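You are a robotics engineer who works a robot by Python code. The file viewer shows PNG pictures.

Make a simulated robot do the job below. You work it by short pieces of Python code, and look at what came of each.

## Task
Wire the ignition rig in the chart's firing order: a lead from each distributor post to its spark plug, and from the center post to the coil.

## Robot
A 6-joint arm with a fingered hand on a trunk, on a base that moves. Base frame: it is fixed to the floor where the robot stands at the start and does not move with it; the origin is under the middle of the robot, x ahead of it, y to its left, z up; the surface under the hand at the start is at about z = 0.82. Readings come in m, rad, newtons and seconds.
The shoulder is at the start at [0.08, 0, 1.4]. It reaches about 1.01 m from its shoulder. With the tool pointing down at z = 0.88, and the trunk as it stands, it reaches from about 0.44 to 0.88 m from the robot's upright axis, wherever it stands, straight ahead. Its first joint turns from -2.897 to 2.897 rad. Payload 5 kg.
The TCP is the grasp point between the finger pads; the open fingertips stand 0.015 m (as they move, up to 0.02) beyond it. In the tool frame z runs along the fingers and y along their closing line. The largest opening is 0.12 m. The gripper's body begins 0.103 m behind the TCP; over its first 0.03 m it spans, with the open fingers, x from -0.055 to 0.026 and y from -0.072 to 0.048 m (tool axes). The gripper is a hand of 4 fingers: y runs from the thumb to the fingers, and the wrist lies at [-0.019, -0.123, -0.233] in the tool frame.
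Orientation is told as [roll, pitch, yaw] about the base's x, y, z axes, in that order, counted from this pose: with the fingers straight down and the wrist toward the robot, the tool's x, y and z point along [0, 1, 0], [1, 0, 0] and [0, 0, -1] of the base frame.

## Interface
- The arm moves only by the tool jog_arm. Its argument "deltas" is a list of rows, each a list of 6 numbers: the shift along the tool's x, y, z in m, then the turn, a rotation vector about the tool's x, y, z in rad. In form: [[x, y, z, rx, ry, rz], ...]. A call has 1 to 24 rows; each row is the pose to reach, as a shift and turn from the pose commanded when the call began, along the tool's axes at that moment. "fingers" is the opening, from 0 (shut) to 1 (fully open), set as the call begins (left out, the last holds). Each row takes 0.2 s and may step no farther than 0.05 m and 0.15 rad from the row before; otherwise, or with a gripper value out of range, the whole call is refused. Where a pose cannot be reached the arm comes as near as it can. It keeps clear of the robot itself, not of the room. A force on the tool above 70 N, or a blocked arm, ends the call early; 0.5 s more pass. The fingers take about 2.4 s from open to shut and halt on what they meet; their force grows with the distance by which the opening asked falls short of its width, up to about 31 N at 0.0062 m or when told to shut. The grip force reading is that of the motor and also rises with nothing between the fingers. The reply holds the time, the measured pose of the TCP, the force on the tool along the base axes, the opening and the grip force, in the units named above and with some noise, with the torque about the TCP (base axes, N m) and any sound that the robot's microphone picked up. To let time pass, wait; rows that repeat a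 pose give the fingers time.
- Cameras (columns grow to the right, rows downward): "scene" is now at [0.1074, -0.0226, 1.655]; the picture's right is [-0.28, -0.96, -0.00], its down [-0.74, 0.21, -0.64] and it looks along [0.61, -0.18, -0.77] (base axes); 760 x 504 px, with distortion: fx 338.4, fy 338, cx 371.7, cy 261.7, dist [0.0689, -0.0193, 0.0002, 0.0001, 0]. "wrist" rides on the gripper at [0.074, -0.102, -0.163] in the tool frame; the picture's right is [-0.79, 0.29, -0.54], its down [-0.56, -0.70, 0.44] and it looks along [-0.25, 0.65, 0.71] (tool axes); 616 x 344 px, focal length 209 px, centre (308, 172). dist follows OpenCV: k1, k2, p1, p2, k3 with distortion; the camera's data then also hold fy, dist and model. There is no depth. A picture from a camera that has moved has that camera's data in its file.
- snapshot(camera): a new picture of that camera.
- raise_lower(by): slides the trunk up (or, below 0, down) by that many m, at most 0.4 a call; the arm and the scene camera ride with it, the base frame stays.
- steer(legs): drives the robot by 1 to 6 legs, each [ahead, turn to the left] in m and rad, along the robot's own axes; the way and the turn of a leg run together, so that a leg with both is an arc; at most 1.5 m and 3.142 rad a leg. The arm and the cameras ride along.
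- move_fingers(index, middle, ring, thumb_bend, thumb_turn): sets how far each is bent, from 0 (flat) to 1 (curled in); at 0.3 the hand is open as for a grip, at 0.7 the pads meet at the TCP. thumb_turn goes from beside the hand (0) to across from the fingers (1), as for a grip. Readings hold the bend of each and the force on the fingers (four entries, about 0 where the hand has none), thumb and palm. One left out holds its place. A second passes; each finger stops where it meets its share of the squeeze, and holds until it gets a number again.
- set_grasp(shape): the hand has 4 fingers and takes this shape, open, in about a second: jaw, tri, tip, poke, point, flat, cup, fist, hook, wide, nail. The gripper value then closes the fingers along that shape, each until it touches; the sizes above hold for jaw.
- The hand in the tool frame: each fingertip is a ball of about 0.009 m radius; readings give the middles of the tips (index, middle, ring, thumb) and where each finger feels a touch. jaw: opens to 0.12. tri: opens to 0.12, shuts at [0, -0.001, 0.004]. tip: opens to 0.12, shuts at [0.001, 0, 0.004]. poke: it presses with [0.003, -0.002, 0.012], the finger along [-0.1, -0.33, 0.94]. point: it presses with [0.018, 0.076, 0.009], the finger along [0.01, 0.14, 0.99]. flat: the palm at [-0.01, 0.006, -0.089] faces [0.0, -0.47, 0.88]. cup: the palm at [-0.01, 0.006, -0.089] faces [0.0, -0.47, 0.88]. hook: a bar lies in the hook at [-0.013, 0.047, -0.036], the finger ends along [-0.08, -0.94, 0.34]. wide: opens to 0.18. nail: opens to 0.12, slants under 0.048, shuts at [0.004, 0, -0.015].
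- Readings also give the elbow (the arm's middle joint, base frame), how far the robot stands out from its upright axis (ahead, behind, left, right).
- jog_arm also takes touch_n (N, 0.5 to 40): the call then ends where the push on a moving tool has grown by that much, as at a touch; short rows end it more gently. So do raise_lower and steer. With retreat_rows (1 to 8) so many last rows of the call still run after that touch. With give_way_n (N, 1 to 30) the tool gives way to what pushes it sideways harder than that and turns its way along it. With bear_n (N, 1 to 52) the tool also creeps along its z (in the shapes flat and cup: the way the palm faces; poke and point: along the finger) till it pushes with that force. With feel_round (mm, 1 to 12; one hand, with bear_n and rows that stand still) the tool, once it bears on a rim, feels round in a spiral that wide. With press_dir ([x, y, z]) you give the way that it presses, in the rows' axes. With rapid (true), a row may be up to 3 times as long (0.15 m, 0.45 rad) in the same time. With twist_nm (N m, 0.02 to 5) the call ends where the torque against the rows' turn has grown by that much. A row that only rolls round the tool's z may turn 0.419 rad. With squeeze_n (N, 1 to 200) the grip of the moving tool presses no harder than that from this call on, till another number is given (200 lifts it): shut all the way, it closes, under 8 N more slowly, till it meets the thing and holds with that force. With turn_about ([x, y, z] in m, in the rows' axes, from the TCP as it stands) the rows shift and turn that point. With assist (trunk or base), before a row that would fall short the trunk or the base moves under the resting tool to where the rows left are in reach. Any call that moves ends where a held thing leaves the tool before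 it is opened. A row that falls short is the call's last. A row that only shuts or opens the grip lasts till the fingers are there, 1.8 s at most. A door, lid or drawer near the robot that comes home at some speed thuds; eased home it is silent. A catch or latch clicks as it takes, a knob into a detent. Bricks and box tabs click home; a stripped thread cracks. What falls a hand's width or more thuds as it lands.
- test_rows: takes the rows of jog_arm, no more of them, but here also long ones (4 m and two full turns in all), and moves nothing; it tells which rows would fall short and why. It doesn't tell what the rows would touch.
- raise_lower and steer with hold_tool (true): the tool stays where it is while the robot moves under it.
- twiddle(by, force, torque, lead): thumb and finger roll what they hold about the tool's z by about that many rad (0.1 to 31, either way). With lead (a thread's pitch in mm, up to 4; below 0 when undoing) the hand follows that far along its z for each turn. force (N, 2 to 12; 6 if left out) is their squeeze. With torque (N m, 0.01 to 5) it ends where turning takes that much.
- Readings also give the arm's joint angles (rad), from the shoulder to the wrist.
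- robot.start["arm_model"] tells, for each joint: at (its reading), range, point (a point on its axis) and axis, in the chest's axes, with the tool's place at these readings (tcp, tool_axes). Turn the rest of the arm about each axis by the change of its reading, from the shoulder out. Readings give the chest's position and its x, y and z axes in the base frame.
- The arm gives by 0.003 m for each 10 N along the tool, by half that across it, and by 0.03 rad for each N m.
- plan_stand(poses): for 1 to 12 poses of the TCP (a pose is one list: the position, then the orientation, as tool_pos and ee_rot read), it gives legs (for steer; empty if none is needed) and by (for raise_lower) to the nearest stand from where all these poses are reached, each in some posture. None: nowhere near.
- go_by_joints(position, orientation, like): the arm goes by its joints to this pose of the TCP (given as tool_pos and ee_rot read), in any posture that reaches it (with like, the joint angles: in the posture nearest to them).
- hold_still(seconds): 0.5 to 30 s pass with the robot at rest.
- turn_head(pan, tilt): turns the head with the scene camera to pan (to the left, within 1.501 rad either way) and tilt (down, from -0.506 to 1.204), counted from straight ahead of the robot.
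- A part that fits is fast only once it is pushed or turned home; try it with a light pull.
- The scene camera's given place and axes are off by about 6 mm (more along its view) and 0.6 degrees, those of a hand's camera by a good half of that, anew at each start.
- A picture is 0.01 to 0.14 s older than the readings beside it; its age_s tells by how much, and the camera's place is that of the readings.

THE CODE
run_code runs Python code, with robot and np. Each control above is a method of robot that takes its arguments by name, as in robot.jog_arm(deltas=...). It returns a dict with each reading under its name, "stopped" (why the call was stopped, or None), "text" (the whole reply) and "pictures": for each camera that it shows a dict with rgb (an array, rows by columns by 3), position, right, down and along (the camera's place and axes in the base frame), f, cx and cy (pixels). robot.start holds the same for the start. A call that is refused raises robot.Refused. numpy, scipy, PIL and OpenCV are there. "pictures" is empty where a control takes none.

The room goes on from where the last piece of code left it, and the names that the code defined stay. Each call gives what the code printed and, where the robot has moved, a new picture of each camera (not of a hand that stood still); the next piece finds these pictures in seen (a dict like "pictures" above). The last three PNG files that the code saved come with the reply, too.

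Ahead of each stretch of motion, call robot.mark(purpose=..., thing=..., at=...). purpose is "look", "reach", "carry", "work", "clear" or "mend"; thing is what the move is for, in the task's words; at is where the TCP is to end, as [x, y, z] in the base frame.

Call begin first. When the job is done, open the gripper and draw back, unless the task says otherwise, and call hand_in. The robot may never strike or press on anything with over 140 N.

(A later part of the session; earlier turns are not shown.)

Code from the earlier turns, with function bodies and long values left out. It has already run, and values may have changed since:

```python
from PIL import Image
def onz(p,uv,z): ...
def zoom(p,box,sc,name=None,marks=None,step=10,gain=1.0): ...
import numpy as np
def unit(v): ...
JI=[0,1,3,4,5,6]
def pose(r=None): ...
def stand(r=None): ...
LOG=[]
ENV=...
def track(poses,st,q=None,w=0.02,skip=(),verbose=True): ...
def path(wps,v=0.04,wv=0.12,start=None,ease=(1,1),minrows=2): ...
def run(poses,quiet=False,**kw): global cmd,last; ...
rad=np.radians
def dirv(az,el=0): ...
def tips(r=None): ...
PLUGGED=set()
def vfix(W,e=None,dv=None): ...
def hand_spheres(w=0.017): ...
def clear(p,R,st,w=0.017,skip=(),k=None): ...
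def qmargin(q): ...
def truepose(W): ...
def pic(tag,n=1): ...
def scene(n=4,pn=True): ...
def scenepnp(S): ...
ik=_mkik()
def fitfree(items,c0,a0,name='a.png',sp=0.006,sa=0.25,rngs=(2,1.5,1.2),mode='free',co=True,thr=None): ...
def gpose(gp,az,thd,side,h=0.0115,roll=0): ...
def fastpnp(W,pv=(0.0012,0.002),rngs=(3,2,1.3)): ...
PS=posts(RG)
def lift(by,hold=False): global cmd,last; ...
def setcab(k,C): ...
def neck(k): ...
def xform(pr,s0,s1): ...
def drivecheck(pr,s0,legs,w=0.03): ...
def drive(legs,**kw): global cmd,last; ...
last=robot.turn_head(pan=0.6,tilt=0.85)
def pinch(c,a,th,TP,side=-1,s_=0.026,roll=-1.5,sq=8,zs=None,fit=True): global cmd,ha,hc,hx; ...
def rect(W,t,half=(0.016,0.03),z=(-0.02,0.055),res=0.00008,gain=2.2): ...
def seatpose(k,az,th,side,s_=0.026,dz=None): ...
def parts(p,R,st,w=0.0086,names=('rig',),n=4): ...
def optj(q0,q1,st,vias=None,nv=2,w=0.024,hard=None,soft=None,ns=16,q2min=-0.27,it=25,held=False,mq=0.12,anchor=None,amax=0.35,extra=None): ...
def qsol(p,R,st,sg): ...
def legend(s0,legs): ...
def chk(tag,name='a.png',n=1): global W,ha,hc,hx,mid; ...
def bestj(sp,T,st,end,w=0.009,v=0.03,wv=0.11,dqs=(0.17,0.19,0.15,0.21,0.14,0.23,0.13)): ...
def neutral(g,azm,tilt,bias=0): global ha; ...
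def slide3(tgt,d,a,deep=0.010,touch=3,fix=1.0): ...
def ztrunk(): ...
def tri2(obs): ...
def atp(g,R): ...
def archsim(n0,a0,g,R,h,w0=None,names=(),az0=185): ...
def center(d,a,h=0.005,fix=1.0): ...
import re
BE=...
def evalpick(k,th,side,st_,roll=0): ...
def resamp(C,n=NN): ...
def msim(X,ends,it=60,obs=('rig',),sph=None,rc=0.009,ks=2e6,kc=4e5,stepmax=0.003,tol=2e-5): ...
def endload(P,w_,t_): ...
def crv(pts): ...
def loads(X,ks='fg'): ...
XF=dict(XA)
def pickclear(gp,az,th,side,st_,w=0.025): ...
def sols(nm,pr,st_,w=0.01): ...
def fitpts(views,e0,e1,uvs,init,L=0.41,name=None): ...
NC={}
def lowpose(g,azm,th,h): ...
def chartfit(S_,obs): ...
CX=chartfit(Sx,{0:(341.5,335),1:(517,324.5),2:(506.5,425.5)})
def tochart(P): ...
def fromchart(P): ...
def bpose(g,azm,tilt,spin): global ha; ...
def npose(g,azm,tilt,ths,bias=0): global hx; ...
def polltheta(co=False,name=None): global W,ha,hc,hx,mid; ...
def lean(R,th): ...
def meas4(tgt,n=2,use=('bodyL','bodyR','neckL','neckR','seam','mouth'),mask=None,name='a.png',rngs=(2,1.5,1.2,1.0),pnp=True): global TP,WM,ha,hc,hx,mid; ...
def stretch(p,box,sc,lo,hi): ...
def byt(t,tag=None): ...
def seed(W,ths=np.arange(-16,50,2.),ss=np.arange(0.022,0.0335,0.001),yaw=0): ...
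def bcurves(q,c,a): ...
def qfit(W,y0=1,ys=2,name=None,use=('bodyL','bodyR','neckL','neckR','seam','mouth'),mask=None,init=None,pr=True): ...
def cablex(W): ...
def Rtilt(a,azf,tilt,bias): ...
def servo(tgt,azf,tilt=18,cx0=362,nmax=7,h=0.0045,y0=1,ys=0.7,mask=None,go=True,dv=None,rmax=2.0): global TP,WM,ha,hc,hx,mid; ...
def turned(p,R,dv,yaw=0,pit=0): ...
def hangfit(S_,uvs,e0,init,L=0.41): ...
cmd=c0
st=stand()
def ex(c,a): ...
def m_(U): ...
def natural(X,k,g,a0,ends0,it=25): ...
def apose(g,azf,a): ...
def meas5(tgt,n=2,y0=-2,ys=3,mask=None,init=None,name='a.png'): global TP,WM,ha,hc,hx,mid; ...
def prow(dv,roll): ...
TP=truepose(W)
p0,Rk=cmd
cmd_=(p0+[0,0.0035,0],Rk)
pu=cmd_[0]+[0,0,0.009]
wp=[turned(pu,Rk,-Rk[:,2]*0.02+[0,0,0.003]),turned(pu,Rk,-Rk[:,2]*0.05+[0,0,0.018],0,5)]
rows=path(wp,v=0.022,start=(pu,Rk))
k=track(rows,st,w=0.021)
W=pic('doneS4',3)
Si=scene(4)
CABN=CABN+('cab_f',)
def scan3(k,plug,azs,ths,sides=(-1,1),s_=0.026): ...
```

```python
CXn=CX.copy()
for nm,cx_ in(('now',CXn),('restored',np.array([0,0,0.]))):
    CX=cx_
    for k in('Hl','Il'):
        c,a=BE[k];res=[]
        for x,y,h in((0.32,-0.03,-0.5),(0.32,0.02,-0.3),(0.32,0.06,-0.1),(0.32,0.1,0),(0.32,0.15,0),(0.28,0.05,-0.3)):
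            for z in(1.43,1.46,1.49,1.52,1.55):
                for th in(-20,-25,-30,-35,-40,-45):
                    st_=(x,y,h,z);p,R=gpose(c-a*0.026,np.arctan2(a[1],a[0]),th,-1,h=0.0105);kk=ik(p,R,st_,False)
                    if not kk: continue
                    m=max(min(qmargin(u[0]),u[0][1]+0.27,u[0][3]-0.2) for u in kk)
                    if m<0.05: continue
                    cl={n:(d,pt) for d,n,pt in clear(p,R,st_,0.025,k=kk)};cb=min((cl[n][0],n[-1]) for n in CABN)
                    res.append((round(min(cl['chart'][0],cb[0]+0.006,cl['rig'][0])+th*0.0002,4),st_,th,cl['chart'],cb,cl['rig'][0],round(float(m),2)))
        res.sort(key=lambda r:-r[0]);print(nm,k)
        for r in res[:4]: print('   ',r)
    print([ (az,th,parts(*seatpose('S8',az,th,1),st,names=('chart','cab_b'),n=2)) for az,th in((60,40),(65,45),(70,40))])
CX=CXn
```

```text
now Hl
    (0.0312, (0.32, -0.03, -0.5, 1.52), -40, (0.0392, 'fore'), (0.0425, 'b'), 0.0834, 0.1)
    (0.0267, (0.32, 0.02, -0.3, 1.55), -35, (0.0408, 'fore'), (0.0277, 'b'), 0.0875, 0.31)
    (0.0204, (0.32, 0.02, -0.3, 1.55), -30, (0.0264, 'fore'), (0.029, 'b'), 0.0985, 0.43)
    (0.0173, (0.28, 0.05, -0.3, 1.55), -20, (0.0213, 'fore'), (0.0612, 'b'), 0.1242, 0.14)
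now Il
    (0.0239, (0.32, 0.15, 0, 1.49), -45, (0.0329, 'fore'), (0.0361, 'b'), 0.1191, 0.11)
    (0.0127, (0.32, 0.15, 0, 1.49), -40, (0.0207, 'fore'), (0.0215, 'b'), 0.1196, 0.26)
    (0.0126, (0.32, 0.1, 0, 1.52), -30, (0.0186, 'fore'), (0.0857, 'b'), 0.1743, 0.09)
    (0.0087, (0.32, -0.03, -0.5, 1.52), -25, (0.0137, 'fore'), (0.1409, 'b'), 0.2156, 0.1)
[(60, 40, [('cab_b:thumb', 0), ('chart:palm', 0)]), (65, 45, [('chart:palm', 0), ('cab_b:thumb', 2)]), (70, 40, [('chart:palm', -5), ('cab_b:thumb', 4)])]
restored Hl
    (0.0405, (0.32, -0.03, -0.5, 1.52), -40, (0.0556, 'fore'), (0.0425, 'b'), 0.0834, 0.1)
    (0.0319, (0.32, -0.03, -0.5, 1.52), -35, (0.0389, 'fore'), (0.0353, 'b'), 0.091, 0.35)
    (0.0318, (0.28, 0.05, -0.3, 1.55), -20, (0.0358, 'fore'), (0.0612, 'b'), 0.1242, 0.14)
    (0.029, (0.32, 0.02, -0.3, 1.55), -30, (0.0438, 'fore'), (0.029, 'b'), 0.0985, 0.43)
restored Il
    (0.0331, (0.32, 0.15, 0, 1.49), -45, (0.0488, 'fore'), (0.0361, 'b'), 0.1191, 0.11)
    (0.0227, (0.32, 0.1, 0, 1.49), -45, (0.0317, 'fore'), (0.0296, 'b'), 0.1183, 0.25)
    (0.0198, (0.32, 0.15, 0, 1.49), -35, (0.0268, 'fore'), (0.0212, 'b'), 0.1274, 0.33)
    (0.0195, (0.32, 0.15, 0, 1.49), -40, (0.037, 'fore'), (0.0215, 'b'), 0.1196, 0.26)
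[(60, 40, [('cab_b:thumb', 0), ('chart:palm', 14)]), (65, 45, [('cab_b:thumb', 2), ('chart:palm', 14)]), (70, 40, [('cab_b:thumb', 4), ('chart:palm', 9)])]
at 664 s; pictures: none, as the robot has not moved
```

```python
for k in('Hl','Il'):
  c,a=BE[k]
  for th in(20,10,0,-10):
    res=[];p,R=gpose(c-a*0.026,np.arctan2(a[1],a[0]),th,-1,h=0.0105)
    for y in np.arange(-0.24,0.21,0.04):
        for z in np.arange(1.42,1.557,0.008):
            st_=(0.322,y,0,z);kk=ik(p,R,st_,False)
            if not kk or kk[0][0][3]<0.3 or kk[0][0][3]>0.75: continue
            if max(qmargin(u[0]) for u in kk)<0.05: continue
            cl={n:(d,pt) for d,n,pt in clear(p,R,st_,0.025,k=kk)};cb=min((cl[n][0],n[-1]) for n in CABN)
            res.append((min(cl['chart'][0],cb[0]+0.006),round(y,2),round(z,3),cb,np.round([u[0] for u in kk if u[0][5]<0][0][JI],2).tolist()))
    res.sort(key=lambda r:-r[0]);print(k,th)
    for r in res[:3]: print('    ',r)
print(robot.start['arm_model'])
```

```text
Hl 20
     (-0.0117, np.float64(-0.2), np.float64(1.556), (0.197, 'b'), [-0.24, 0.64, 0.32, 0.62, -0.31, -0.25])
     (-0.0134, np.float64(0.08), np.float64(1.548), (0.1166, 'b'), [0.29, 0.65, 0.34, 0.9, -0.65, -0.91])
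     (-0.0162, np.float64(0.04), np.float64(1.556), (0.1258, 'b'), [0.22, 0.6, 0.39, 0.88, -0.61, -0.83])
Hl 10
     (-0.0057, np.float64(0.2), np.float64(1.532), (0.0691, 'b'), [0.43, 0.7, 0.34, 0.75, -0.66, -0.98])
     (-0.0059, np.float64(-0.24), np.float64(1.548), (0.1859, 'b'), [-0.37, 0.67, 0.34, -0.11, -0.35, 0.44])
     (-0.0064, np.float64(0.16), np.float64(1.548), (0.0792, 'b'), [0.37, 0.65, 0.37, 0.74, -0.61, -0.92])
Hl 0
     (0.0084, np.float64(0.2), np.float64(1.556), (0.0578, 'b'), [0.38, 0.64, 0.4, 0.57, -0.52, -0.89])
     (0.0038, np.float64(0.2), np.float64(1.548), (0.0393, 'b'), [0.38, 0.6, 0.52, 0.51, -0.58, -0.82])
     (-0.0002, np.float64(0.2), np.float64(1.54), (0.0261, 'b'), [0.38, 0.57, 0.6, 0.47, -0.63, -0.77])
Hl -10
     (0.0206, np.float64(0.2), np.float64(1.556), (0.0187, 'b'), [0.31, 0.53, 0.61, 0.22, -0.5, -0.62])
     (0.0143, np.float64(0.2), np.float64(1.548), (0.0083, 'b'), [0.31, 0.51, 0.68, 0.21, -0.54, -0.6])
     (0.0136, np.float64(0.16), np.float64(1.556), (0.0171, 'b'), [0.24, 0.48, 0.71, 0.12, -0.52, -0.47])
Il 20
     (0.0028, np.float64(-0.2), np.float64(1.524), (0.2638, 'b'), [-0.05, 0.69, 0.34, 0.65, -0.43, -0.36])
     (0.0028, np.float64(-0.08), np.float64(1.516), (0.2207, 'b'), [0.17, 0.71, 0.32, 0.79, -0.55, -0.65])
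     (0.0019, np.float64(-0.16), np.float64(1.524), (0.2489, 'b'), [0.03, 0.69, 0.35, 0.71, -0.47, -0.47])
Il 10
     (0.0086, np.float64(-0.08), np.float64(1.532), (0.2024, 'b'), [0.11, 0.67, 0.4, 0.46, -0.48, -0.4])
     (0.0078, np.float64(-0.2), np.float64(1.532), (0.2441, 'b'), [-0.11, 0.67, 0.4, 0.19, -0.42, 0.01])
     (0.0058, np.float64(0.0), np.float64(1.516), (0.1696, 'b'), [0.24, 0.7, 0.39, 0.56, -0.56, -0.6])
Il 0
     (0.0158, np.float64(-0.04), np.float64(1.54), (0.1759, 'b'), [0.11, 0.68, 0.39, 0.17, -0.43, -0.25])
     (0.0158, np.float64(0.04), np.float64(1.524), (0.1472, 'b'), [0.25, 0.71, 0.37, 0.34, -0.48, -0.51])
     (0.0141, np.float64(-0.16), np.float64(1.54), (0.2146, 'b'), [-0.1, 0.67, 0.4, -0.14, -0.43, 0.2])
Il -10
     (0.0189, np.float64(-0.24), np.float64(1.516), (0.2183, 'b'), [-0.3, 0.76, 0.31, -0.62, -0.56, 0.69])
     (0.0163, np.float64(0.0), np.float64(1.54), (0.1443, 'b'), [0.11, 0.67, 0.4, -0.16, -0.41, -0.06])
     (0.0161, np.float64(0.08), np.float64(1.524), (0.1181, 'b'), [0.25, 0.71, 0.38, 0.05, -0.42, -0.36])
{'at': [1.08647, 0.99397, 0.0, 1.44112, 0.62954, -2.0101, -0.68766], 'range': [[-2.86234, 2.86234], [-1.15192, 2.16421], [0.0, 0.0], [0.03491, 2.56563], [-2.86234, 2.86234], [-2.00713, 2.00713], [-3.00197, 3.00197]], 'point': [[0.0799, 0.0003, 0.1051], [0.0799, 0.0003, 0.0001], [0.1276, -0.0903, -0.0665], [0.2486, -0.3204, -0.1894], [0.2952, -0.409, -0.1318], [0.365, -0.5417, 0.0441], [0.4072, -0.5417, -0.0118]], 'axis': [[0.0001, -0.0002, -1.0], [-0.885, -0.4656, 0.0], [0.0, 0.0, 0.0], [-0.885, -0.4656, 0.0], [0.3021, -0.5743, 0.7609], [-0.5068, -0.7728, -0.382], [0.6023, -0.0004, -0.7983]], 'slides': [False, False, False, False, False, False, False], 'tcp': [0.4881, -0.5224, -0.1888], 'tool_axes': [[0.0002, 1.0, -0.0003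], [1.0, -0.0002, 0.0006], [0.0006, -0.0003, -1.0]]}
at 664 s; pictures: none, as the robot has not moved
```

```python
q=vfix(Si);print('feet',[np.round(onz(q,np.array(u,float),0.02),2) for u in((291,430),(543,420),(244,430))])
st=stand();c,a=BE['Il']
for legs in([[0.54,0]],[[0.53,0.12]],[[0.3,-0.15],[0.24,0.45]]):
    s1=legend(st,legs);print(legs,np.round(s1,3))
    for th in(15,10,5,0):
        p,R=gpose(c-a*0.026,np.arctan2(a[1],a[0]),th,-1,h=0.0105);o=[]
        for z in np.arange(1.46,1.557,0.006):
            st_=(*s1[:3],z);kk=ik(p,R,st_,False)
            if kk and 0.28<kk[0][0][3]<0.62: o.append('%.3f:%.2f/%d'%(z,kk[0][0][3],1000*{n:d for d,n,pt in clear(p,R,st_,0.025,k=kk)}['chart']))
        print('   ',th,o)
```

```text
feet [array([0.44, 0.6 , 0.02]), array([ 0.47, -0.58,  0.02]), array([0.45, 0.82, 0.02])]
[[0.54, 0]] [ 0.318 -0.075 -0.631  1.492]
    15 ['1.490:0.59/-25', '1.496:0.53/-18', '1.502:0.46/-10', '1.508:0.35/1']
    10 ['1.496:0.60/-20', '1.502:0.54/-13', '1.508:0.47/-5', '1.514:0.38/4']
    5 ['1.502:0.59/-14', '1.508:0.53/-8', '1.514:0.46/0', '1.520:0.35/10']
    0 ['1.502:0.61/-14', '1.508:0.55/-8', '1.514:0.49/0', '1.520:0.40/8']
[[0.53, 0.12]] [ 0.328 -0.043 -0.511  1.492]
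    15 ['1.502:0.60/-22', '1.508:0.54/-15', '1.514:0.47/-7', '1.520:0.37/3']
    10 ['1.514:0.57/-12', '1.520:0.51/-4', '1.526:0.42/4']
    5 ['1.520:0.57/-7', '1.526:0.51/0', '1.532:0.43/8', '1.538:0.29/20']
    0 ['1.520:0.61/-9', '1.526:0.55/-2', '1.532:0.49/5', '1.538:0.40/13']
[[0.3, -0.15], [0.24, 0.45]] [ 0.312 -0.076 -0.331  1.492]
    15 ['1.496:0.57/-22', '1.502:0.51/-15', '1.508:0.44/-6', '1.514:0.31/7']
    10 ['1.502:0.59/-18', '1.508:0.53/-11', '1.514:0.46/-3', '1.520:0.36/7']
    5 ['1.508:0.59/-13', '1.514:0.53/-6', '1.520:0.46/2', '1.526:0.35/12']
    0 ['1.508:0.62/-13', '1.514:0.56/-7', '1.520:0.50/0', '1.526:0.42/9']
at 664 s; pictures: none, as the robot has not moved
```

```python
o=[];zp=None
for t in LOG:
    m=re.search(r'^t: ([\d.]+)',t);j=re.search(r'joint angles: \[(.*?)\]',t);c_=re.search(r'chest position: \[(.*?)\]',t)
    if m and j:
        qq=[float(x) for x in j.group(1).split(',')];z=float(c_.group(1).split(',')[2])
        if qq[3]<0.65 or (zp and abs(z-zp)>0.004): o.append('%s q2 %.2f q4 %.2f z %.3f(%+.3f)'%(m.group(1),qq[1],qq[3],z,z-(zp or z)))
        zp=z
print('\n'.join(o))
def zfor(p,R,s1,q4=0.45):
    for z in np.arange(1.556,1.38,-0.002):
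        kk=ik(p,R,(*s1[:3],z),False)
        if kk and kk[0][0][3]>q4: return z
for k in('Il','Hl'):
  c,a=BE[k]
  for s1 in((0.322,-0.04,-0.5),(0.322,0.04,-0.2),(0.322,0.1,0),(0.322,0.15,0),(0.322,0.19,0)):
    o=[]
    for th in(5,-5,-15,-25,-35,-45):
        p,R=gpose(c-a*0.026,np.arctan2(a[1],a[0]),th,-1,h=0.0105);z=zfor(p,R,s1);r_=[]
        for dz in(0,0.015):
            cl={n:d for d,n,pt in clear(p,R,(*s1,z-dz),0.025)};r_.append('%d/%d'%(cl['chart']*1000,min(min(cl[n] for n in CABN),0.099)*1000))
        o.append('%d@%.2f:%s'%(th,z,'>'.join(r_)))
    print(k,s1,'  '.join(o))
```

```text
86.5 q2 0.52 q4 1.40 z 1.500(+0.101)
130.0 q2 0.62 q4 0.60 z 1.500(+0.000)
131.9 q2 0.62 q4 0.60 z 1.500(+0.000)
134.3 q2 0.57 q4 0.62 z 1.500(+0.000)
135.4 q2 0.58 q4 0.61 z 1.501(+0.001)
137.7 q2 0.60 q4 0.58 z 1.500(-0.001)
139.9 q2 0.61 q4 0.57 z 1.499(-0.000)
178.9 q2 0.61 q4 0.56 z 1.499(+0.000)
180.1 q2 0.62 q4 0.53 z 1.499(+0.000)
181.5 q2 0.62 q4 0.53 z 1.499(+0.000)
214.2 q2 0.30 q4 2.19 z 1.555(+0.055)
226.6 q2 0.50 q4 0.57 z 1.555(+0.000)
229.0 q2 0.51 q4 0.55 z 1.556(+0.000)
409.2 q2 0.55 q4 0.59 z 1.555(+0.001)
411.4 q2 0.58 q4 0.50 z 1.544(-0.012)
413.8 q2 0.59 q4 0.48 z 1.544(+0.000)
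468.8 q2 0.71 q4 0.49 z 1.498(-0.046)
470.7 q2 0.71 q4 0.49 z 1.498(+0.000)
552.2 q2 -0.26 q4 1.19 z 1.551(+0.051)
647.2 q2 -0.18 q4 1.07 z 1.492(-0.059)
Il (0.322, -0.04, -0.5) 5@1.52:1/99>-16/99  -5@1.53:8/99>-10/99  -15@1.53:5/99>-13/99  -25@1.51:-5/99>-24/99  -35@1.49:-18/99>-38/90  -45@1.46:-33/77>-43/64
Il (0.322, 0.04, -0.2) 5@1.51:0/99>-18/99  -5@1.53:6/99>-11/99  -15@1.53:8/99>-10/99  -25@1.53:0/97>-19/78  -35@1.51:-8/74>-24/55  -45@1.49:-5/50>-12/31
Il (0.322, 0.1, 0) 5@1.48:-5/99>-23/84  -5@1.51:4/99>-14/77  -15@1.52:3/88>-15/64  -25@1.52:3/74>-13/50  -35@1.51:4/50>-5/28  -45@1.49:15/29>11/6
Il (0.322, 0.15, 0) 5@1.46:-10/81>-27/58  -5@1.48:-2/75>-20/50  -15@1.50:0/66>-16/40  -25@1.50:6/54>-6/27  -35@1.50:14/33>8/7  -45@1.48:27/9>26/-15
Il (0.322, 0.19, 0) 5@1.43:-17/57>-33/35  -5@1.46:-7/53>-24/29  -15@1.48:-1/45>-16/19  -25@1.49:10/35>0/8  -35@1.49:23/17>18/-10  -45@1.47:38/-6>38/-32
Hl (0.322, -0.04, -0.5) 5@1.56:-25/99>-36/99  -5@1.56:-23/99>-34/92  -15@1.56:-15/84>-25/75  -25@1.55:6/70>-2/58  -35@1.53:24/45>16/32  -45@1.49:34/17>30/5
Hl (0.322, 0.04, -0.2) 5@1.56:-30/80>-39/70  -5@1.56:-25/59>-32/49  -15@1.56:-5/40>-8/31  -25@1.56:19/26>17/15  -35@1.56:46/18>43/4  -45@1.54:65/4>62/-13
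Hl (0.322, 0.1, 0) 5@1.56:-22/62>-33/47  -5@1.56:-10/37>-15/25  -15@1.56:12/16>10/5  -25@1.56:37/0>36/-12  -35@1.56:62/-9>61/-24  -45@1.55:86/-7>85/-28
Hl (0.322, 0.15, 0) 5@1.56:-9/62>-21/40  -5@1.56:1/30>-2/15  -15@1.56:23/6>22/-6  -25@1.56:50/-11>49/-24  -35@1.56:74/-20>74/-36  -45@1.56:97/-10>97/-33
Hl (0.322, 0.19, 0) 5@1.54:-5/52>-15/27  -5@1.56:9/31>6/11  -15@1.56:30/4>29/-10  -25@1.56:56/-13>56/-30  -35@1.56:84/-22>84/-39  -45@1.55:106/-14>107/-36
at 664 s; pictures: none, as the robot has not moved
```

```python
legs=[[0.458,0.82]];stF=legend(st,legs);print(np.round(stF,3));c,a=BE['Il'];azI=np.arctan2(a[1],a[0])
for th in(-35,-38,-42):
    p,R=gpose(c-a*0.026,azI,th,-1,h=0.0105);z=zfor(p,R,stF,0.5);print(th,z,clear(p,R,(*stF[:3],z),0.025,skip=('table',))[:4]);sols('   at trunk now',(p,R),stF,0.025)
pA=gpose(c-a*0.026+[-0.03,0.03,0],azI,-38,-1,h=0.39);sols('above',pA,stF,0.025);pT=xform(pA,stF,st);drivecheck(pT,st,legs)
q0=np.array(last['joint angles']);q1=qsol(*pT,st,-1)
sp,T=optj(q0,q1,st,nv=2,w=0.025,soft={n:0.05 for n in CABN})
rows,k=bestj(sp,T,st,pT,w=0.025,v=0.045,wv=0.13);print([np.round(p,2).tolist() for p,R in rows[::2]])
```

```text
[0.317 0.146 0.189 1.492]
-35 1.484 [(0.014, 'chart', 'fore'), (0.0192, 'cab_b', 'fore'), (0.0223, 'door', 'index'), (0.0859, 'cab_f', 'fore')]
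   at trunk now [([0.42, 0.71, 0.39, -0.84, -0.42, 0.21], 0.36), ([0.42, 0.71, 0.39, 2.3, 0.42, -2.93], 0.07)] [(0.0198, 'chart', 'fore'), (0.0223, 'door', 'index'), (0.0384, 'cab_b', 'fore')]
-38 1.48 [(0.0108, 'cab_b', 'fore'), (0.018, 'chart', 'fore'), (0.0223, 'door', 'index'), (0.0787, 'cab_f', 'fore')]
   at trunk now [([0.41, 0.74, 0.32, -1.03, -0.41, 0.38], 0.29), ([0.41, 0.74, 0.32, 2.11, 0.41, -2.76], 0.24)] [(0.0223, 'door', 'index'), (0.0267, 'chart', 'fore'), (0.0439, 'cab_b', 'fore')]
-42 1.476 [(0.0038, 'cab_b', 'fore'), (0.0223, 'door', 'index'), (0.0246, 'chart', 'fore'), (0.0742, 'cab_f', 'fore')]
   at trunk now [] [(0.0223, 'door', 'index'), (0.1451, 'chart', 'wrist'), (0.1629, 'foot', 'cam')]
above [([0.36, 0.63, 1.71, -0.38, -1.52, -0.56], 0.49), ([0.36, 0.63, 1.71, 2.76, 1.52, 2.58], 0.1)] [(0.0072, 'cab_b', 'fore'), (0.0523, 'door', 'index'), (0.0705, 'cab_f', 'fore')]
drive end [0.317 0.146 0.189 1.492] tcp [ 1.054 -0.061  1.199] [(0.0072, 'cab_b', 'fore'), (0.0514, 'door', 'index'), (0.0679, 'cab_f', 'fore'), (0.1118, 'chart', 'itip')]
cost 4.58 in 8s
rows 22 joint margin 0.18 (7, 1) max dq 0.17 end q [ 0.36  0.63  0.    1.71 -0.38 -1.52 -0.56] 
 clear [(0.0254, 'cab_f', 'itip', 1), (0.0352, 'rig', 'itip', 0), (0.0978, 'cab_b', 'itip', 1), (0.0995, 'cab_e', 'index', 0), (0.1133, 'board', 'thumb', 0), (0.12, 'table', 'thumb', 0)]
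[[0.55, 0.11, 0.95], [0.54, 0.06, 0.97], [0.52, 0.0, 0.99], [0.49, -0.06, 1.01], [0.46, -0.13, 1.03], [0.43, -0.19, 1.06], [0.4, -0.24, 1.09], [0.37, -0.29, 1.11], [0.33, -0.34, 1.13], [0.29, -0.39, 1.15], [0.24, -0.43, 1.19]]
at 664 s; pictures: none, as the robot has not moved
```

```python
pA=gpose(c-a*0.026+[-0.005,-0.03,0],azI,-36,-1,h=0.44);sols('above',pA,stF,0.025);pT=xform(pA,stF,st);drivecheck(pT,st,legs)
q1=qsol(*pT,st,-1);sp,T=optj(q0,q1,st,nv=2,w=0.025,soft={n:0.06 for n in CABN},extra=lambda gs,Rs:np.maximum(0,gs[:,0]-0.515)*np.clip(np.arange(len(gs))/2,0,1)*100)
rows,k=bestj(sp,T,st,pT,w=0.025,v=0.045,wv=0.13);print([np.round(p,2).tolist() for p,R in rows[::2]])
rd=path([gpose(c-a*0.026+[-0.003,0.0,0],azI,-36,-1,h=0.2),gpose(c-a*0.026,azI,-36,-1,h=0.033)],start=pA,v=0.035);track(rd,(*stF[:3],1.485),q=qsol(*pA,stF,-1),w=0.025);
```

```text
above [([0.47, 0.79, 1.57, -0.28, -1.53, -0.62], 0.47), ([0.47, 0.79, 1.57, 2.86, 1.53, 2.52], 0.0)] [(0.0273, 'door', 'index'), (0.0722, 'cab_b', 'fore'), (0.1163, 'chart', 'fore')]
drive end [0.317 0.146 0.189 1.492] tcp [ 1.079 -0.121  1.249] [(0.0264, 'door', 'index'), (0.0723, 'cab_b', 'fore'), (0.1162, 'chart', 'fore'), (0.1367, 'cab_f', 'upper')]
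cost 5.68 in 4s
rows 23 joint margin 0.18 (7, 1) max dq 0.19 end q [ 0.47  0.79  0.    1.57 -0.28 -1.53 -0.62] 
 clear [(0.0264, 'cab_f', 'itip', 1), (0.0354, 'rig', 'itip', 0), (0.0991, 'cab_b', 'itip', 1), (0.1, 'cab_e', 'index', 0), (0.1136, 'board', 'thumb', 0), (0.1203, 'table', 'thumb', 0)]
[[0.55, 0.1, 0.95], [0.54, 0.06, 0.97], [0.52, -0.0, 0.99], [0.49, -0.07, 1.01], [0.45, -0.14, 1.04], [0.42, -0.2, 1.07], [0.39, -0.26, 1.1], [0.36, -0.32, 1.13], [0.32, -0.38, 1.15], [0.29, -0.43, 1.18], [0.24, -0.48, 1.22], [0.21, -0.5, 1.25]]
rows 14 joint margin 0.58 (2, 5) max dq 0.14 end q [ 0.42  0.61  0.    0.68 -0.63 -0.56 -0.04] 
 clear [(-0.0095, 'cab_b', 'fore', 10), (0.0165, 'chart', 'fore', 13), (0.0223, 'door', 'index', 13), (0.025, 'table', 'index', 13), (0.0312, 'cab_f', 'fore', 9), (0.1131, 'cab_e', 'fore', 9)]
at 664 s; pictures: none, as the robot has not moved
```

```python
pA=gpose(c-a*0.026+[-0.02,-0.03,0],azI,-34,-1,h=0.44);pT=xform(pA,stF,st);drivecheck(pT,st,legs)
q1=qsol(*pT,st,-1);sp,T=optj(q0,q1,st,nv=2,w=0.025,soft={n:0.06 for n in CABN},extra=lambda gs,Rs:np.maximum(0,gs[:,0]-0.515)*np.clip(np.arange(len(gs))/2,0,1)*100)
rows,k=bestj(sp,T,st,pT,w=0.025,v=0.045,wv=0.13)
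assert k['worst'][0][0]>0.02 and k['dq']<0.28
robot.mark(purpose="reach",thing="farthest spare lead (for plug 8)",at=[1.083,-0.09,0.85])
r=run(rows,fingers=0.21);r=drive(legs)
robot.mark(purpose="look",thing="table and rig",at=list(map(float,cmd[0])));last=robot.turn_head(pan=-0.1,tilt=0.95);st=stand();print(st)
```

```text
drive end [0.317 0.146 0.189 1.492] tcp [ 1.064 -0.12   1.248] [(0.0414, 'door', 'index'), (0.069, 'cab_b', 'fore'), (0.1129, 'chart', 'fore'), (0.133, 'cab_f', 'upper')]
cost 5.68 in 5s
rows 23 joint margin 0.17 (7, 1) max dq 0.17 end q [ 0.49  0.77  0.    1.63 -0.25 -1.58 -0.62] 
 clear [(0.0264, 'cab_f', 'itip', 1), (0.0356, 'rig', 'itip', 0), (0.0991, 'cab_b', 'itip', 1), (0.0997, 'cab_e', 'index', 0), (0.1136, 'board', 'thumb', 0), (0.1203, 'table', 'thumb', 0)]
t 669.1 stop None pos [ 0.197  -0.4888  1.2455] err [-0.4 -4.2 -2.8] [ 0.009 -0.006  0.003] F [0.3, 0.3, 0.1] w 0.0252 gf 0.1
   {"joints allow a turn about the tool's z of": [2.269, -1.571]}
stand [0.3074 0.143  0.1652 1.4915] None
t 672.5 stop None pos [ 1.0501 -0.1435  1.2449] err [ 1.9 -2.7 -2.9] [ 0.005  0.002 -0.   ] F [0.4, -0.2, -0.4] w 0.0252 gf 0.1
(0.306, 0.1415, np.float64(0.1654610489622145), 1.491)
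at 674 s; pictures: scene, wrist
```

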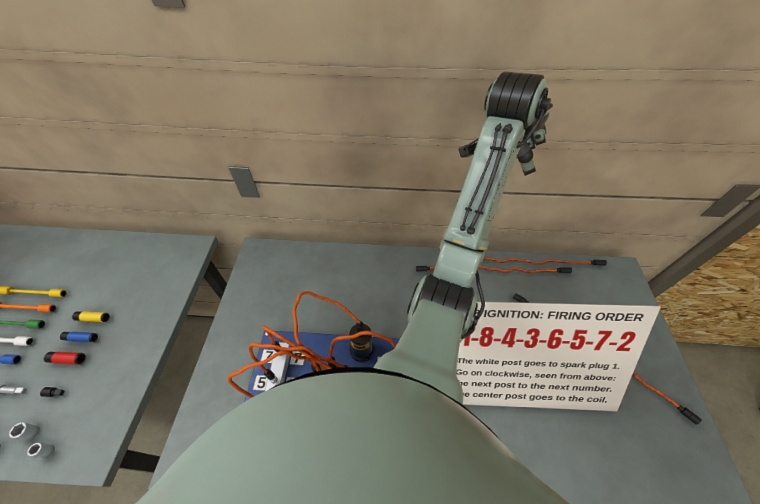

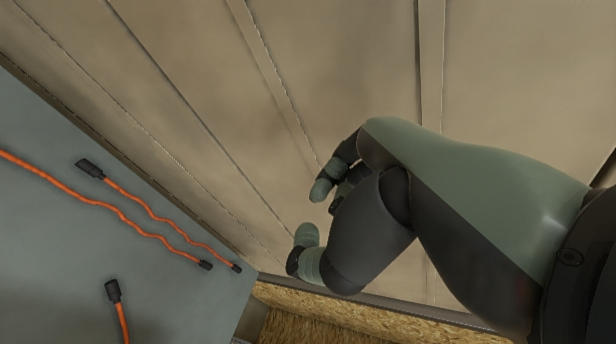

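```python
W1=pic('I0',3);c,a=fitfree([W1],*BE['Il'],mode='flat',co=False,rngs=(3,2,1.5,1.2),name=None);azI=np.arctan2(a[1],a[0])
for s_ in(0.026,):
  for yaw in(0,-6):
    for th in(-32,-36,-40):
        p,R=gpose(c-a*s_,azI+rad(yaw),th,-1,h=0.0105);z=zfor(p,R,st,0.5);print(yaw,th,round(z,3),clear(p,R,(*st[:3],z),0.025,skip=('table',))[:3])
for z in(1.491,1.47):
  for h,dy,th in((0.3,-0.03,-30),(0.22,-0.02,-26),(0.15,-0.015,-27),(0.10,-0.01,-30),(0.06,-0.004,-34),(0.033,0,-36)):
    pr=gpose(c-a*0.026+[0,dy,0],azI,th,-1,h=h);kk=ik(*pr,(*st[:3],z),False);print(z,h,th,np.round(kk[0][0][3],2),clear(*pr,(*st[:3],z),0.025,skip=('table','door'))[:2])
```

```text
boot mouth [ 1.0851 -0.053   0.829 ] axis [-0.0231  0.9997  0.    ] az 91.3 el 0.0 sd [0.1 0.1 6. ] [ 0.4 14.3] n [57] rms 0.10
0 -32 1.472 [(0.0036, 'chart', 'fore'), (0.02, 'cab_b', 'fore'), (0.0206, 'door', 'index')]
0 -36 1.47 [(0.0101, 'chart', 'fore'), (0.0134, 'cab_b', 'fore'), (0.0206, 'door', 'index')]
0 -40 1.466 [(0.0051, 'cab_b', 'fore'), (0.0166, 'chart', 'fore'), (0.0206, 'door', 'index')]
-6 -32 1.464 [(0.0126, 'chart', 'fore'), (0.0162, 'cab_b', 'fore'), (0.019, 'door', 'index')]
-6 -36 1.458 [(0.0054, 'cab_b', 'fore'), (0.0185, 'chart', 'fore'), (0.0189, 'door', 'index')]
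-6 -40 1.452 [(-0.0035, 'cab_b', 'fore'), (0.0188, 'door', 'index'), (0.0255, 'chart', 'fore')]
1.491 0.3 -30 1.38 [(0.0407, 'cab_b', 'fore'), (0.093, 'chart', 'fore')]
1.491 0.22 -26 1.25 [(0.0309, 'cab_b', 'fore'), (0.0656, 'chart', 'fore')]
1.491 0.15 -27 1.08 [(0.0243, 'cab_b', 'fore'), (0.0348, 'chart', 'fore')]
1.491 0.1 -30 0.92 [(0.0195, 'chart', 'fore'), (0.0199, 'cab_b', 'fore')]
1.491 0.06 -34 0.73 [(0.015, 'chart', 'fore'), (0.0174, 'cab_b', 'fore')]
1.491 0.033 -36 0.53 [(0.0193, 'chart', 'fore'), (0.028, 'cab_b', 'fore')]
1.47 0.3 -30 1.4 [(0.0306, 'cab_b', 'fore'), (0.0817, 'chart', 'fore')]
1.47 0.22 -26 1.29 [(0.0184, 'cab_b', 'fore'), (0.0557, 'chart', 'fore')]
1.47 0.15 -27 1.14 [(0.01, 'cab_b', 'fore'), (0.024, 'chart', 'fore')]
1.47 0.1 -30 1.0 [(0.0043, 'cab_b', 'fore'), (0.0096, 'chart', 'fore')]
1.47 0.06 -34 0.85 [(-0.001, 'cab_b', 'fore'), (0.0085, 'chart', 'fore')]
1.47 0.033 -36 0.7 [(0.0005, 'cab_b', 'fore'), (0.0109, 'chart', 'fore')]
at 674 s; pictures: none, as the robot has not moved
```

```python
wp=[gpose(c-a*0.026+[dx,dy,0],azI,th,-1,h=h,roll=rad(-1.5)) for h,dx,dy,th in((0.3,-0.012,-0.035,-30),(0.16,-0.004,-0.016,-28),(0.09,-0.001,-0.007,-32),(0.033,0,0,-36.5))]
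rows=path(wp,v=0.035);k=track(rows,st,w=0.025)
assert k['worst'][0][0]>0.012
robot.mark(purpose="reach",thing="boot of the lead for plug 8",at=list(map(float,rows[-1][0])))
r=run(rows);print(stand(),last['joint angles'])
W=pic('hovI',3);TP=truepose(W);c,a=fitfree([W],c,a,mode='flat',co=False,rngs=(3,2,1.5,1.2));print('true-cmd',np.round((TP[0]-cmd[0])*1000,1))
```

```text
rows 14 joint margin 0.52 (13, 3) max dq 0.16 end q [ 0.38  0.66  0.    0.55 -0.75 -0.48  0.1 ] 
 clear [(0.0107, 'chart', 'fore', 11), (0.0109, 'cab_b', 'fore', 11), (0.0211, 'door', 'index', 13), (0.0252, 'table', 'thumb', 13), (0.0537, 'cab_f', 'fore', 10), (0.1297, 'rig', 'fore', 13)]
Traceback (most recent call last):
  File "code406", line 3, in <module>
    assert k['worst'][0][0]>0.012
           ^^^^^^^^^^^^^^^^^^^^^^
AssertionError
at 674 s; pictures: none, as the robot has not moved
```

```python
robot.mark(purpose="reach",thing="boot of the lead for plug 8",at=list(map(float,rows[-1][0])))
r=run(rows);print(stand(),last['joint angles'])
W=pic('hovI',3);TP=truepose(W);c,a=fitfree([W],c,a,mode='flat',co=False,rngs=(3,2,1.5,1.2));print('true-cmd',np.round((TP[0]-cmd[0])*1000,1))
```

```text
t 677.1 stop None pos [ 1.0862 -0.0918  0.8416] err [-0.6 -0.6 -0.2] [ 0.003 -0.002 -0.002] F [0.5, -0.2, -0.4] w 0.0252 gf 0.1
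   {"joints allow a turn about the tool's z of": [0.0, 0.0]}
(0.3061, 0.1417, np.float64(0.1654610489622145), 1.491) [0.386, 0.656, 0.0, 0.562, -0.738, -0.48, 0.084]
boot mouth [ 1.0863 -0.0565  0.829 ] axis [-0.0263  0.9997  0.    ] az 91.5 el 0.0 sd [0.1 0.1 6. ] [ 0.3 14.3] n [54] rms 0.15
true-cmd [ 0.2 -1.1  2.9]
at 677 s; pictures: scene, wrist, a.png
```

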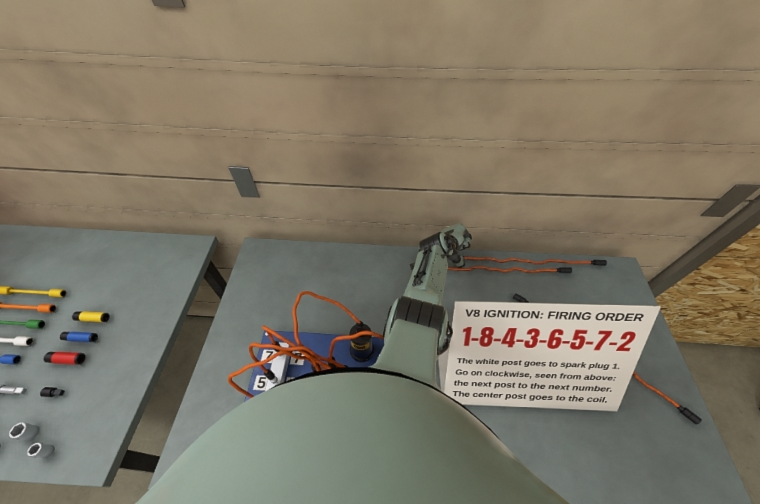

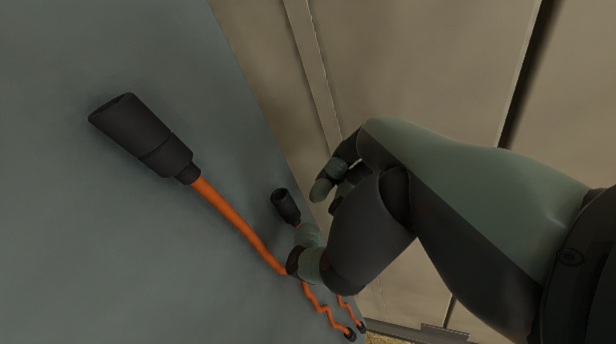

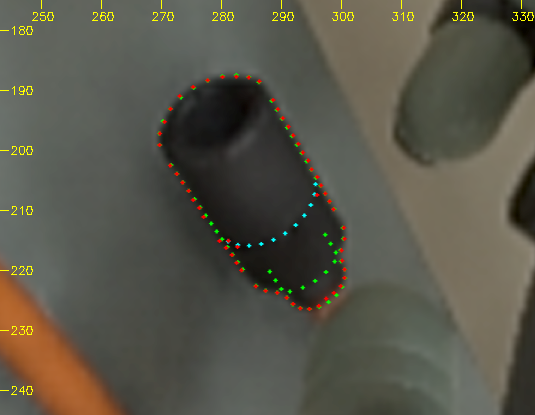

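```python
robot.mark(purpose="reach",thing="boot of the lead for plug 8",at=[1.087,-0.092,0.82])
W=pinch(c,a,-36.5,TP,s_=0.0245,roll=-0.5,fit=False);print(stand())
hx=np.array([0.008,-0.002,-0.018,rad(-36),0]);chk('gripI')
```

```text
t 678.4 stop None pos [ 1.0881 -0.0934  0.8258] err [ 0.4 -1.4 14.3] [0.01  0.004 0.003] F [-0.6, -0.1, -1.0] w 0.0252 gf 0.0
   {'out of reach, approached as far as the arm can': 'row 2 (row 2: the arm is stretched; short by 0.005 m and 0.0 rad)', "joints allow a turn about the tool's z of": [0.0, 0.0]}
[[ 1.1103 -0.0814  0.8351]
 [ 1.0652 -0.0813  0.8371]]
t 680.7 stop None pos [ 1.0876 -0.093   0.8268] err [-0.1 -1.  15.3] [0.011 0.003 0.004] F [-0.8, -0.7, 3.1] w 0.0087 gf 8.2
   {'mean force': [0.68, -1.11, 2.91], 'touch': [[0.0037, 0.0062, -0.0093], None, None, [0.0026, -0.0112, -0.0083]], "joints allow a turn about the tool's z of": [0.0, 0.0]}
  fingers [7.1, 0.1, 0.1, 0.1, 6.7, 0.1] [0.0048, 0.0115, -0.0144] [0.0024, -0.0174, -0.0175] [[0.0037, 0.0062, -0.0093], None, None, [0.0026, -0.0112, -0.0083]]
(0.3055, 0.1416, np.float64(0.1654610489622145), 1.491)
inhand pt [ 10.   -1.3 -17.4] th -18.6 yaw 1.8 sd [0.43 0.59 0.88] [3.2 2.3] mouth [ 28.9  -0.7 -23.7] n 9 3 rms 0.45
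s 26.5 off [0.2 0.3 0.5] theta -18.6 yaw 1.8
at 681 s; pictures: scene, wrist, a.png
```

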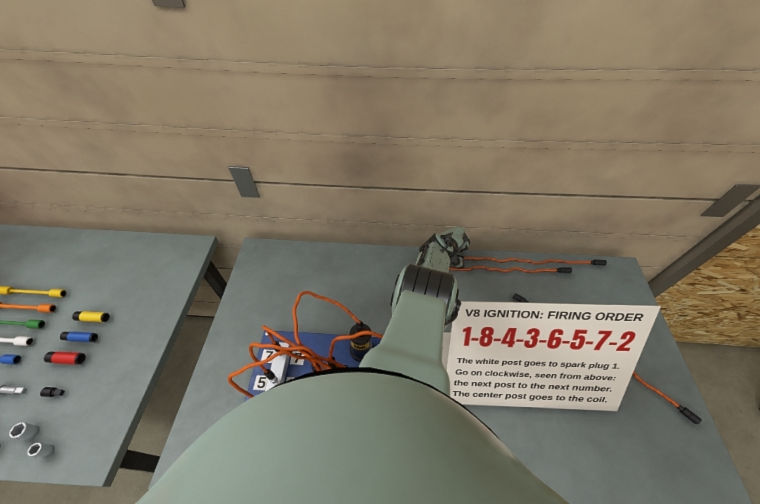

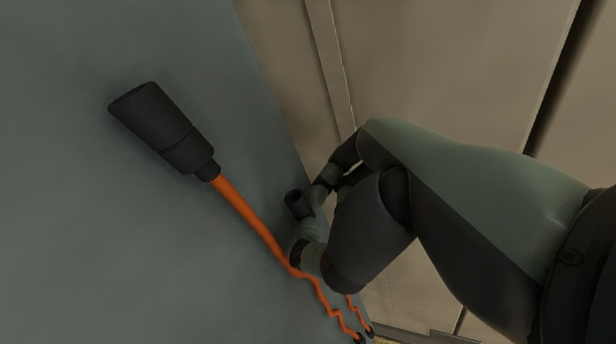

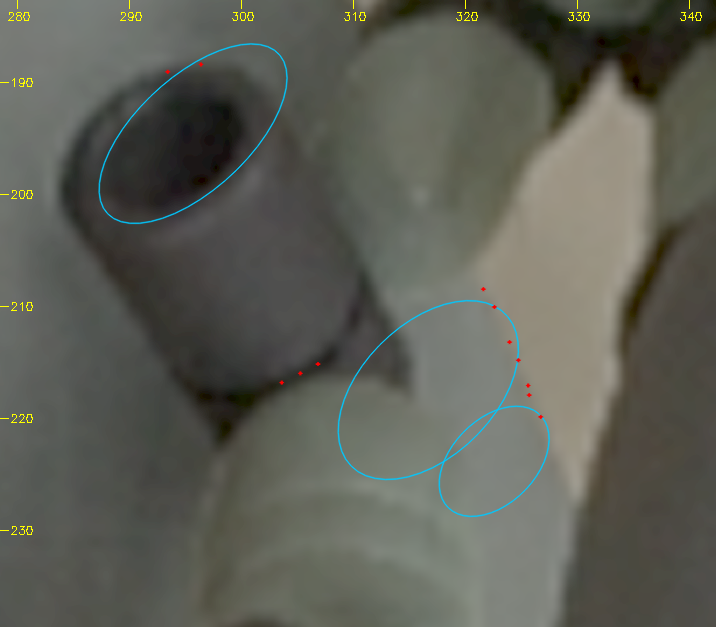

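```python
print(last['joint angles']);cmd=(pose()[0],cmd[1])
robot.mark(purpose="mend",thing="boot of the lead for plug 8 (pinch too shallow)",at=list(map(float,cmd[0]+[0,0,0.005])))
r=run([(cmd[0]+[0,0,0.005],cmd[1])]*2,fingers=0.21);r=lift(-0.022,hold=True);cmd=(pose()[0],cmd[1]);print(stand(),last['joint angles'])
W=pic('hovI2',3);TP=truepose(W);c,a=fitfree([W],c,a,mode='flat',co=False,rngs=(3,2,1.5,1.2));print('true-cmd',np.round((TP[0]-cmd[0])*1000,1),tips())
```

```text
[0.389, 0.799, 0.0, 0.223, -1.023, -0.36, 0.389]
t 681.6 stop None pos [ 1.0876 -0.0932  0.829 ] err [ 0.  -0.2 -2.8] [0.01  0.003 0.004] F [0.4, 0.1, -0.7] w 0.0211 gf 0.1
   {"joints allow a turn about the tool's z of": [0.0, 0.0]}
t 682.8 stop None pos [ 1.0873 -0.0923  0.8295] err [-0.3  0.7 -2.3] [0.01  0.003 0.004] F [0.2, 0.0, 0.5] w 0.0246 gf 0.0
(0.3065, 0.143, np.float64(0.1654610489622145), 1.4713) [0.391, 0.653, 0.0, 0.602, -0.651, -0.52, -0.019]
boot mouth [ 1.0812 -0.053   0.829 ] axis [-0.069   0.9976  0.    ] az 94.0 el 0.0 sd [0.1 0.1 6. ] [ 0.4 14.3] n [38] rms 0.13
true-cmd [ 0.4 -0.7  0.4] [[ 1.1088 -0.0801  0.8396]
 [ 1.0642 -0.0817  0.8403]]
at 683 s; pictures: scene, wrist, a.png
```

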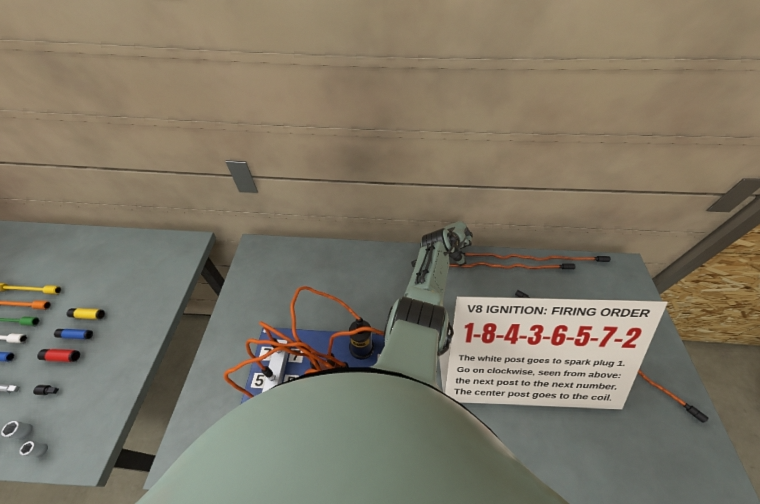

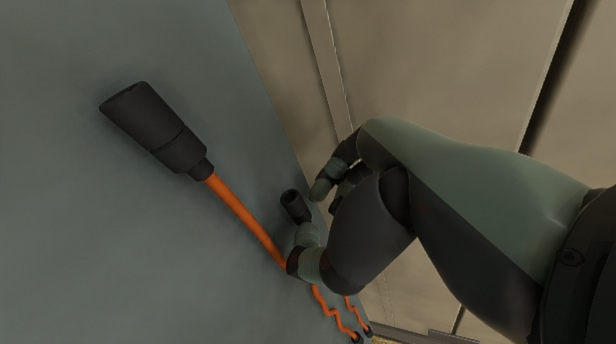

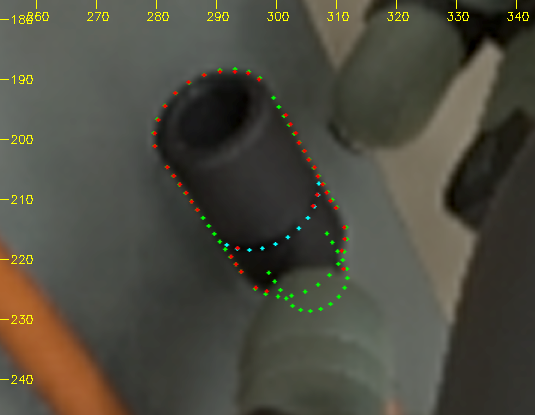

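```python
a2=dirv(rad(91.5));c2=c-a*0.0245+a2*0.0245+np.array([0.0008,-0.001,0])
robot.mark(purpose="reach",thing="boot of the lead for plug 8",at=[1.084,-0.09,0.82])
W=pinch(c2,a2,-36.5,TP,s_=0.0245,roll=-0.5,fit=False);print(stand(),last['joint angles'])
hx=np.array([0.008,-0.002,-0.018,rad(-36),0]);chk('gripI')
```

```text
t 684.3 stop stopped in row 5: the force on the tool changed by as much as was asked; the commanded pose now lies on the row's line, as far along as the tool got pos [ 1.0836 -0.0906  0.8214] err [0. 0. 0.] [0. 0. 0.] F [-0.2, 0.1, -0.6] w 0.0246 gf 0.1
   {'touch': [[0.0087, 0.0169, -0.0046], None, None, None], "joints allow a turn about the tool's z of": [0.0, -0.524], 'stopped in row 5': "the force on the tool changed by as much as was asked; the commanded pose now lies on the row's line, as far along as the tool got"}
[[ 1.1051 -0.0784  0.8315]
 [ 1.0605 -0.08    0.8322]]
t 686.6 stop None pos [ 1.0839 -0.0904  0.8212] err [ 0.3  0.2 -0.2] [-0.001  0.001 -0.   ] F [-0.7, 0.0, 3.9] w 0.0118 gf 8.0
   {'mean force': [-0.55, -0.09, 2.86], 'touch': [[0.0051, 0.0071, -0.0107], None, None, [0.0034, -0.01, -0.0158]], "joints allow a turn about the tool's z of": [0.0, -0.524]}
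  fingers [10.4, 0.0, 0.1, 0.1, 7.3, 0.0] [0.0049, 0.0126, -0.0149] [0.0035, -0.0176, -0.0169] [[0.0051, 0.0071, -0.0107], None, None, [0.0034, -0.01, -0.0158]]
(0.3064, 0.142, np.float64(0.1654610489622145), 1.47) [0.387, 0.653, 0.0, 0.579, -0.682, -0.501, 0.017]
inhand pt [  9.7  -2.6 -16.4] th -36.7 yaw -1.0 sd [0.38 0.63 0.87] [0.7 1. ] mouth [ 25.7  -2.9 -28.3] n 23 0 rms 0.06
s 24.7 off [ 1.7 -1.1  2.3] theta -36.7 yaw -1.0
at 687 s; pictures: scene, wrist, a.png
```

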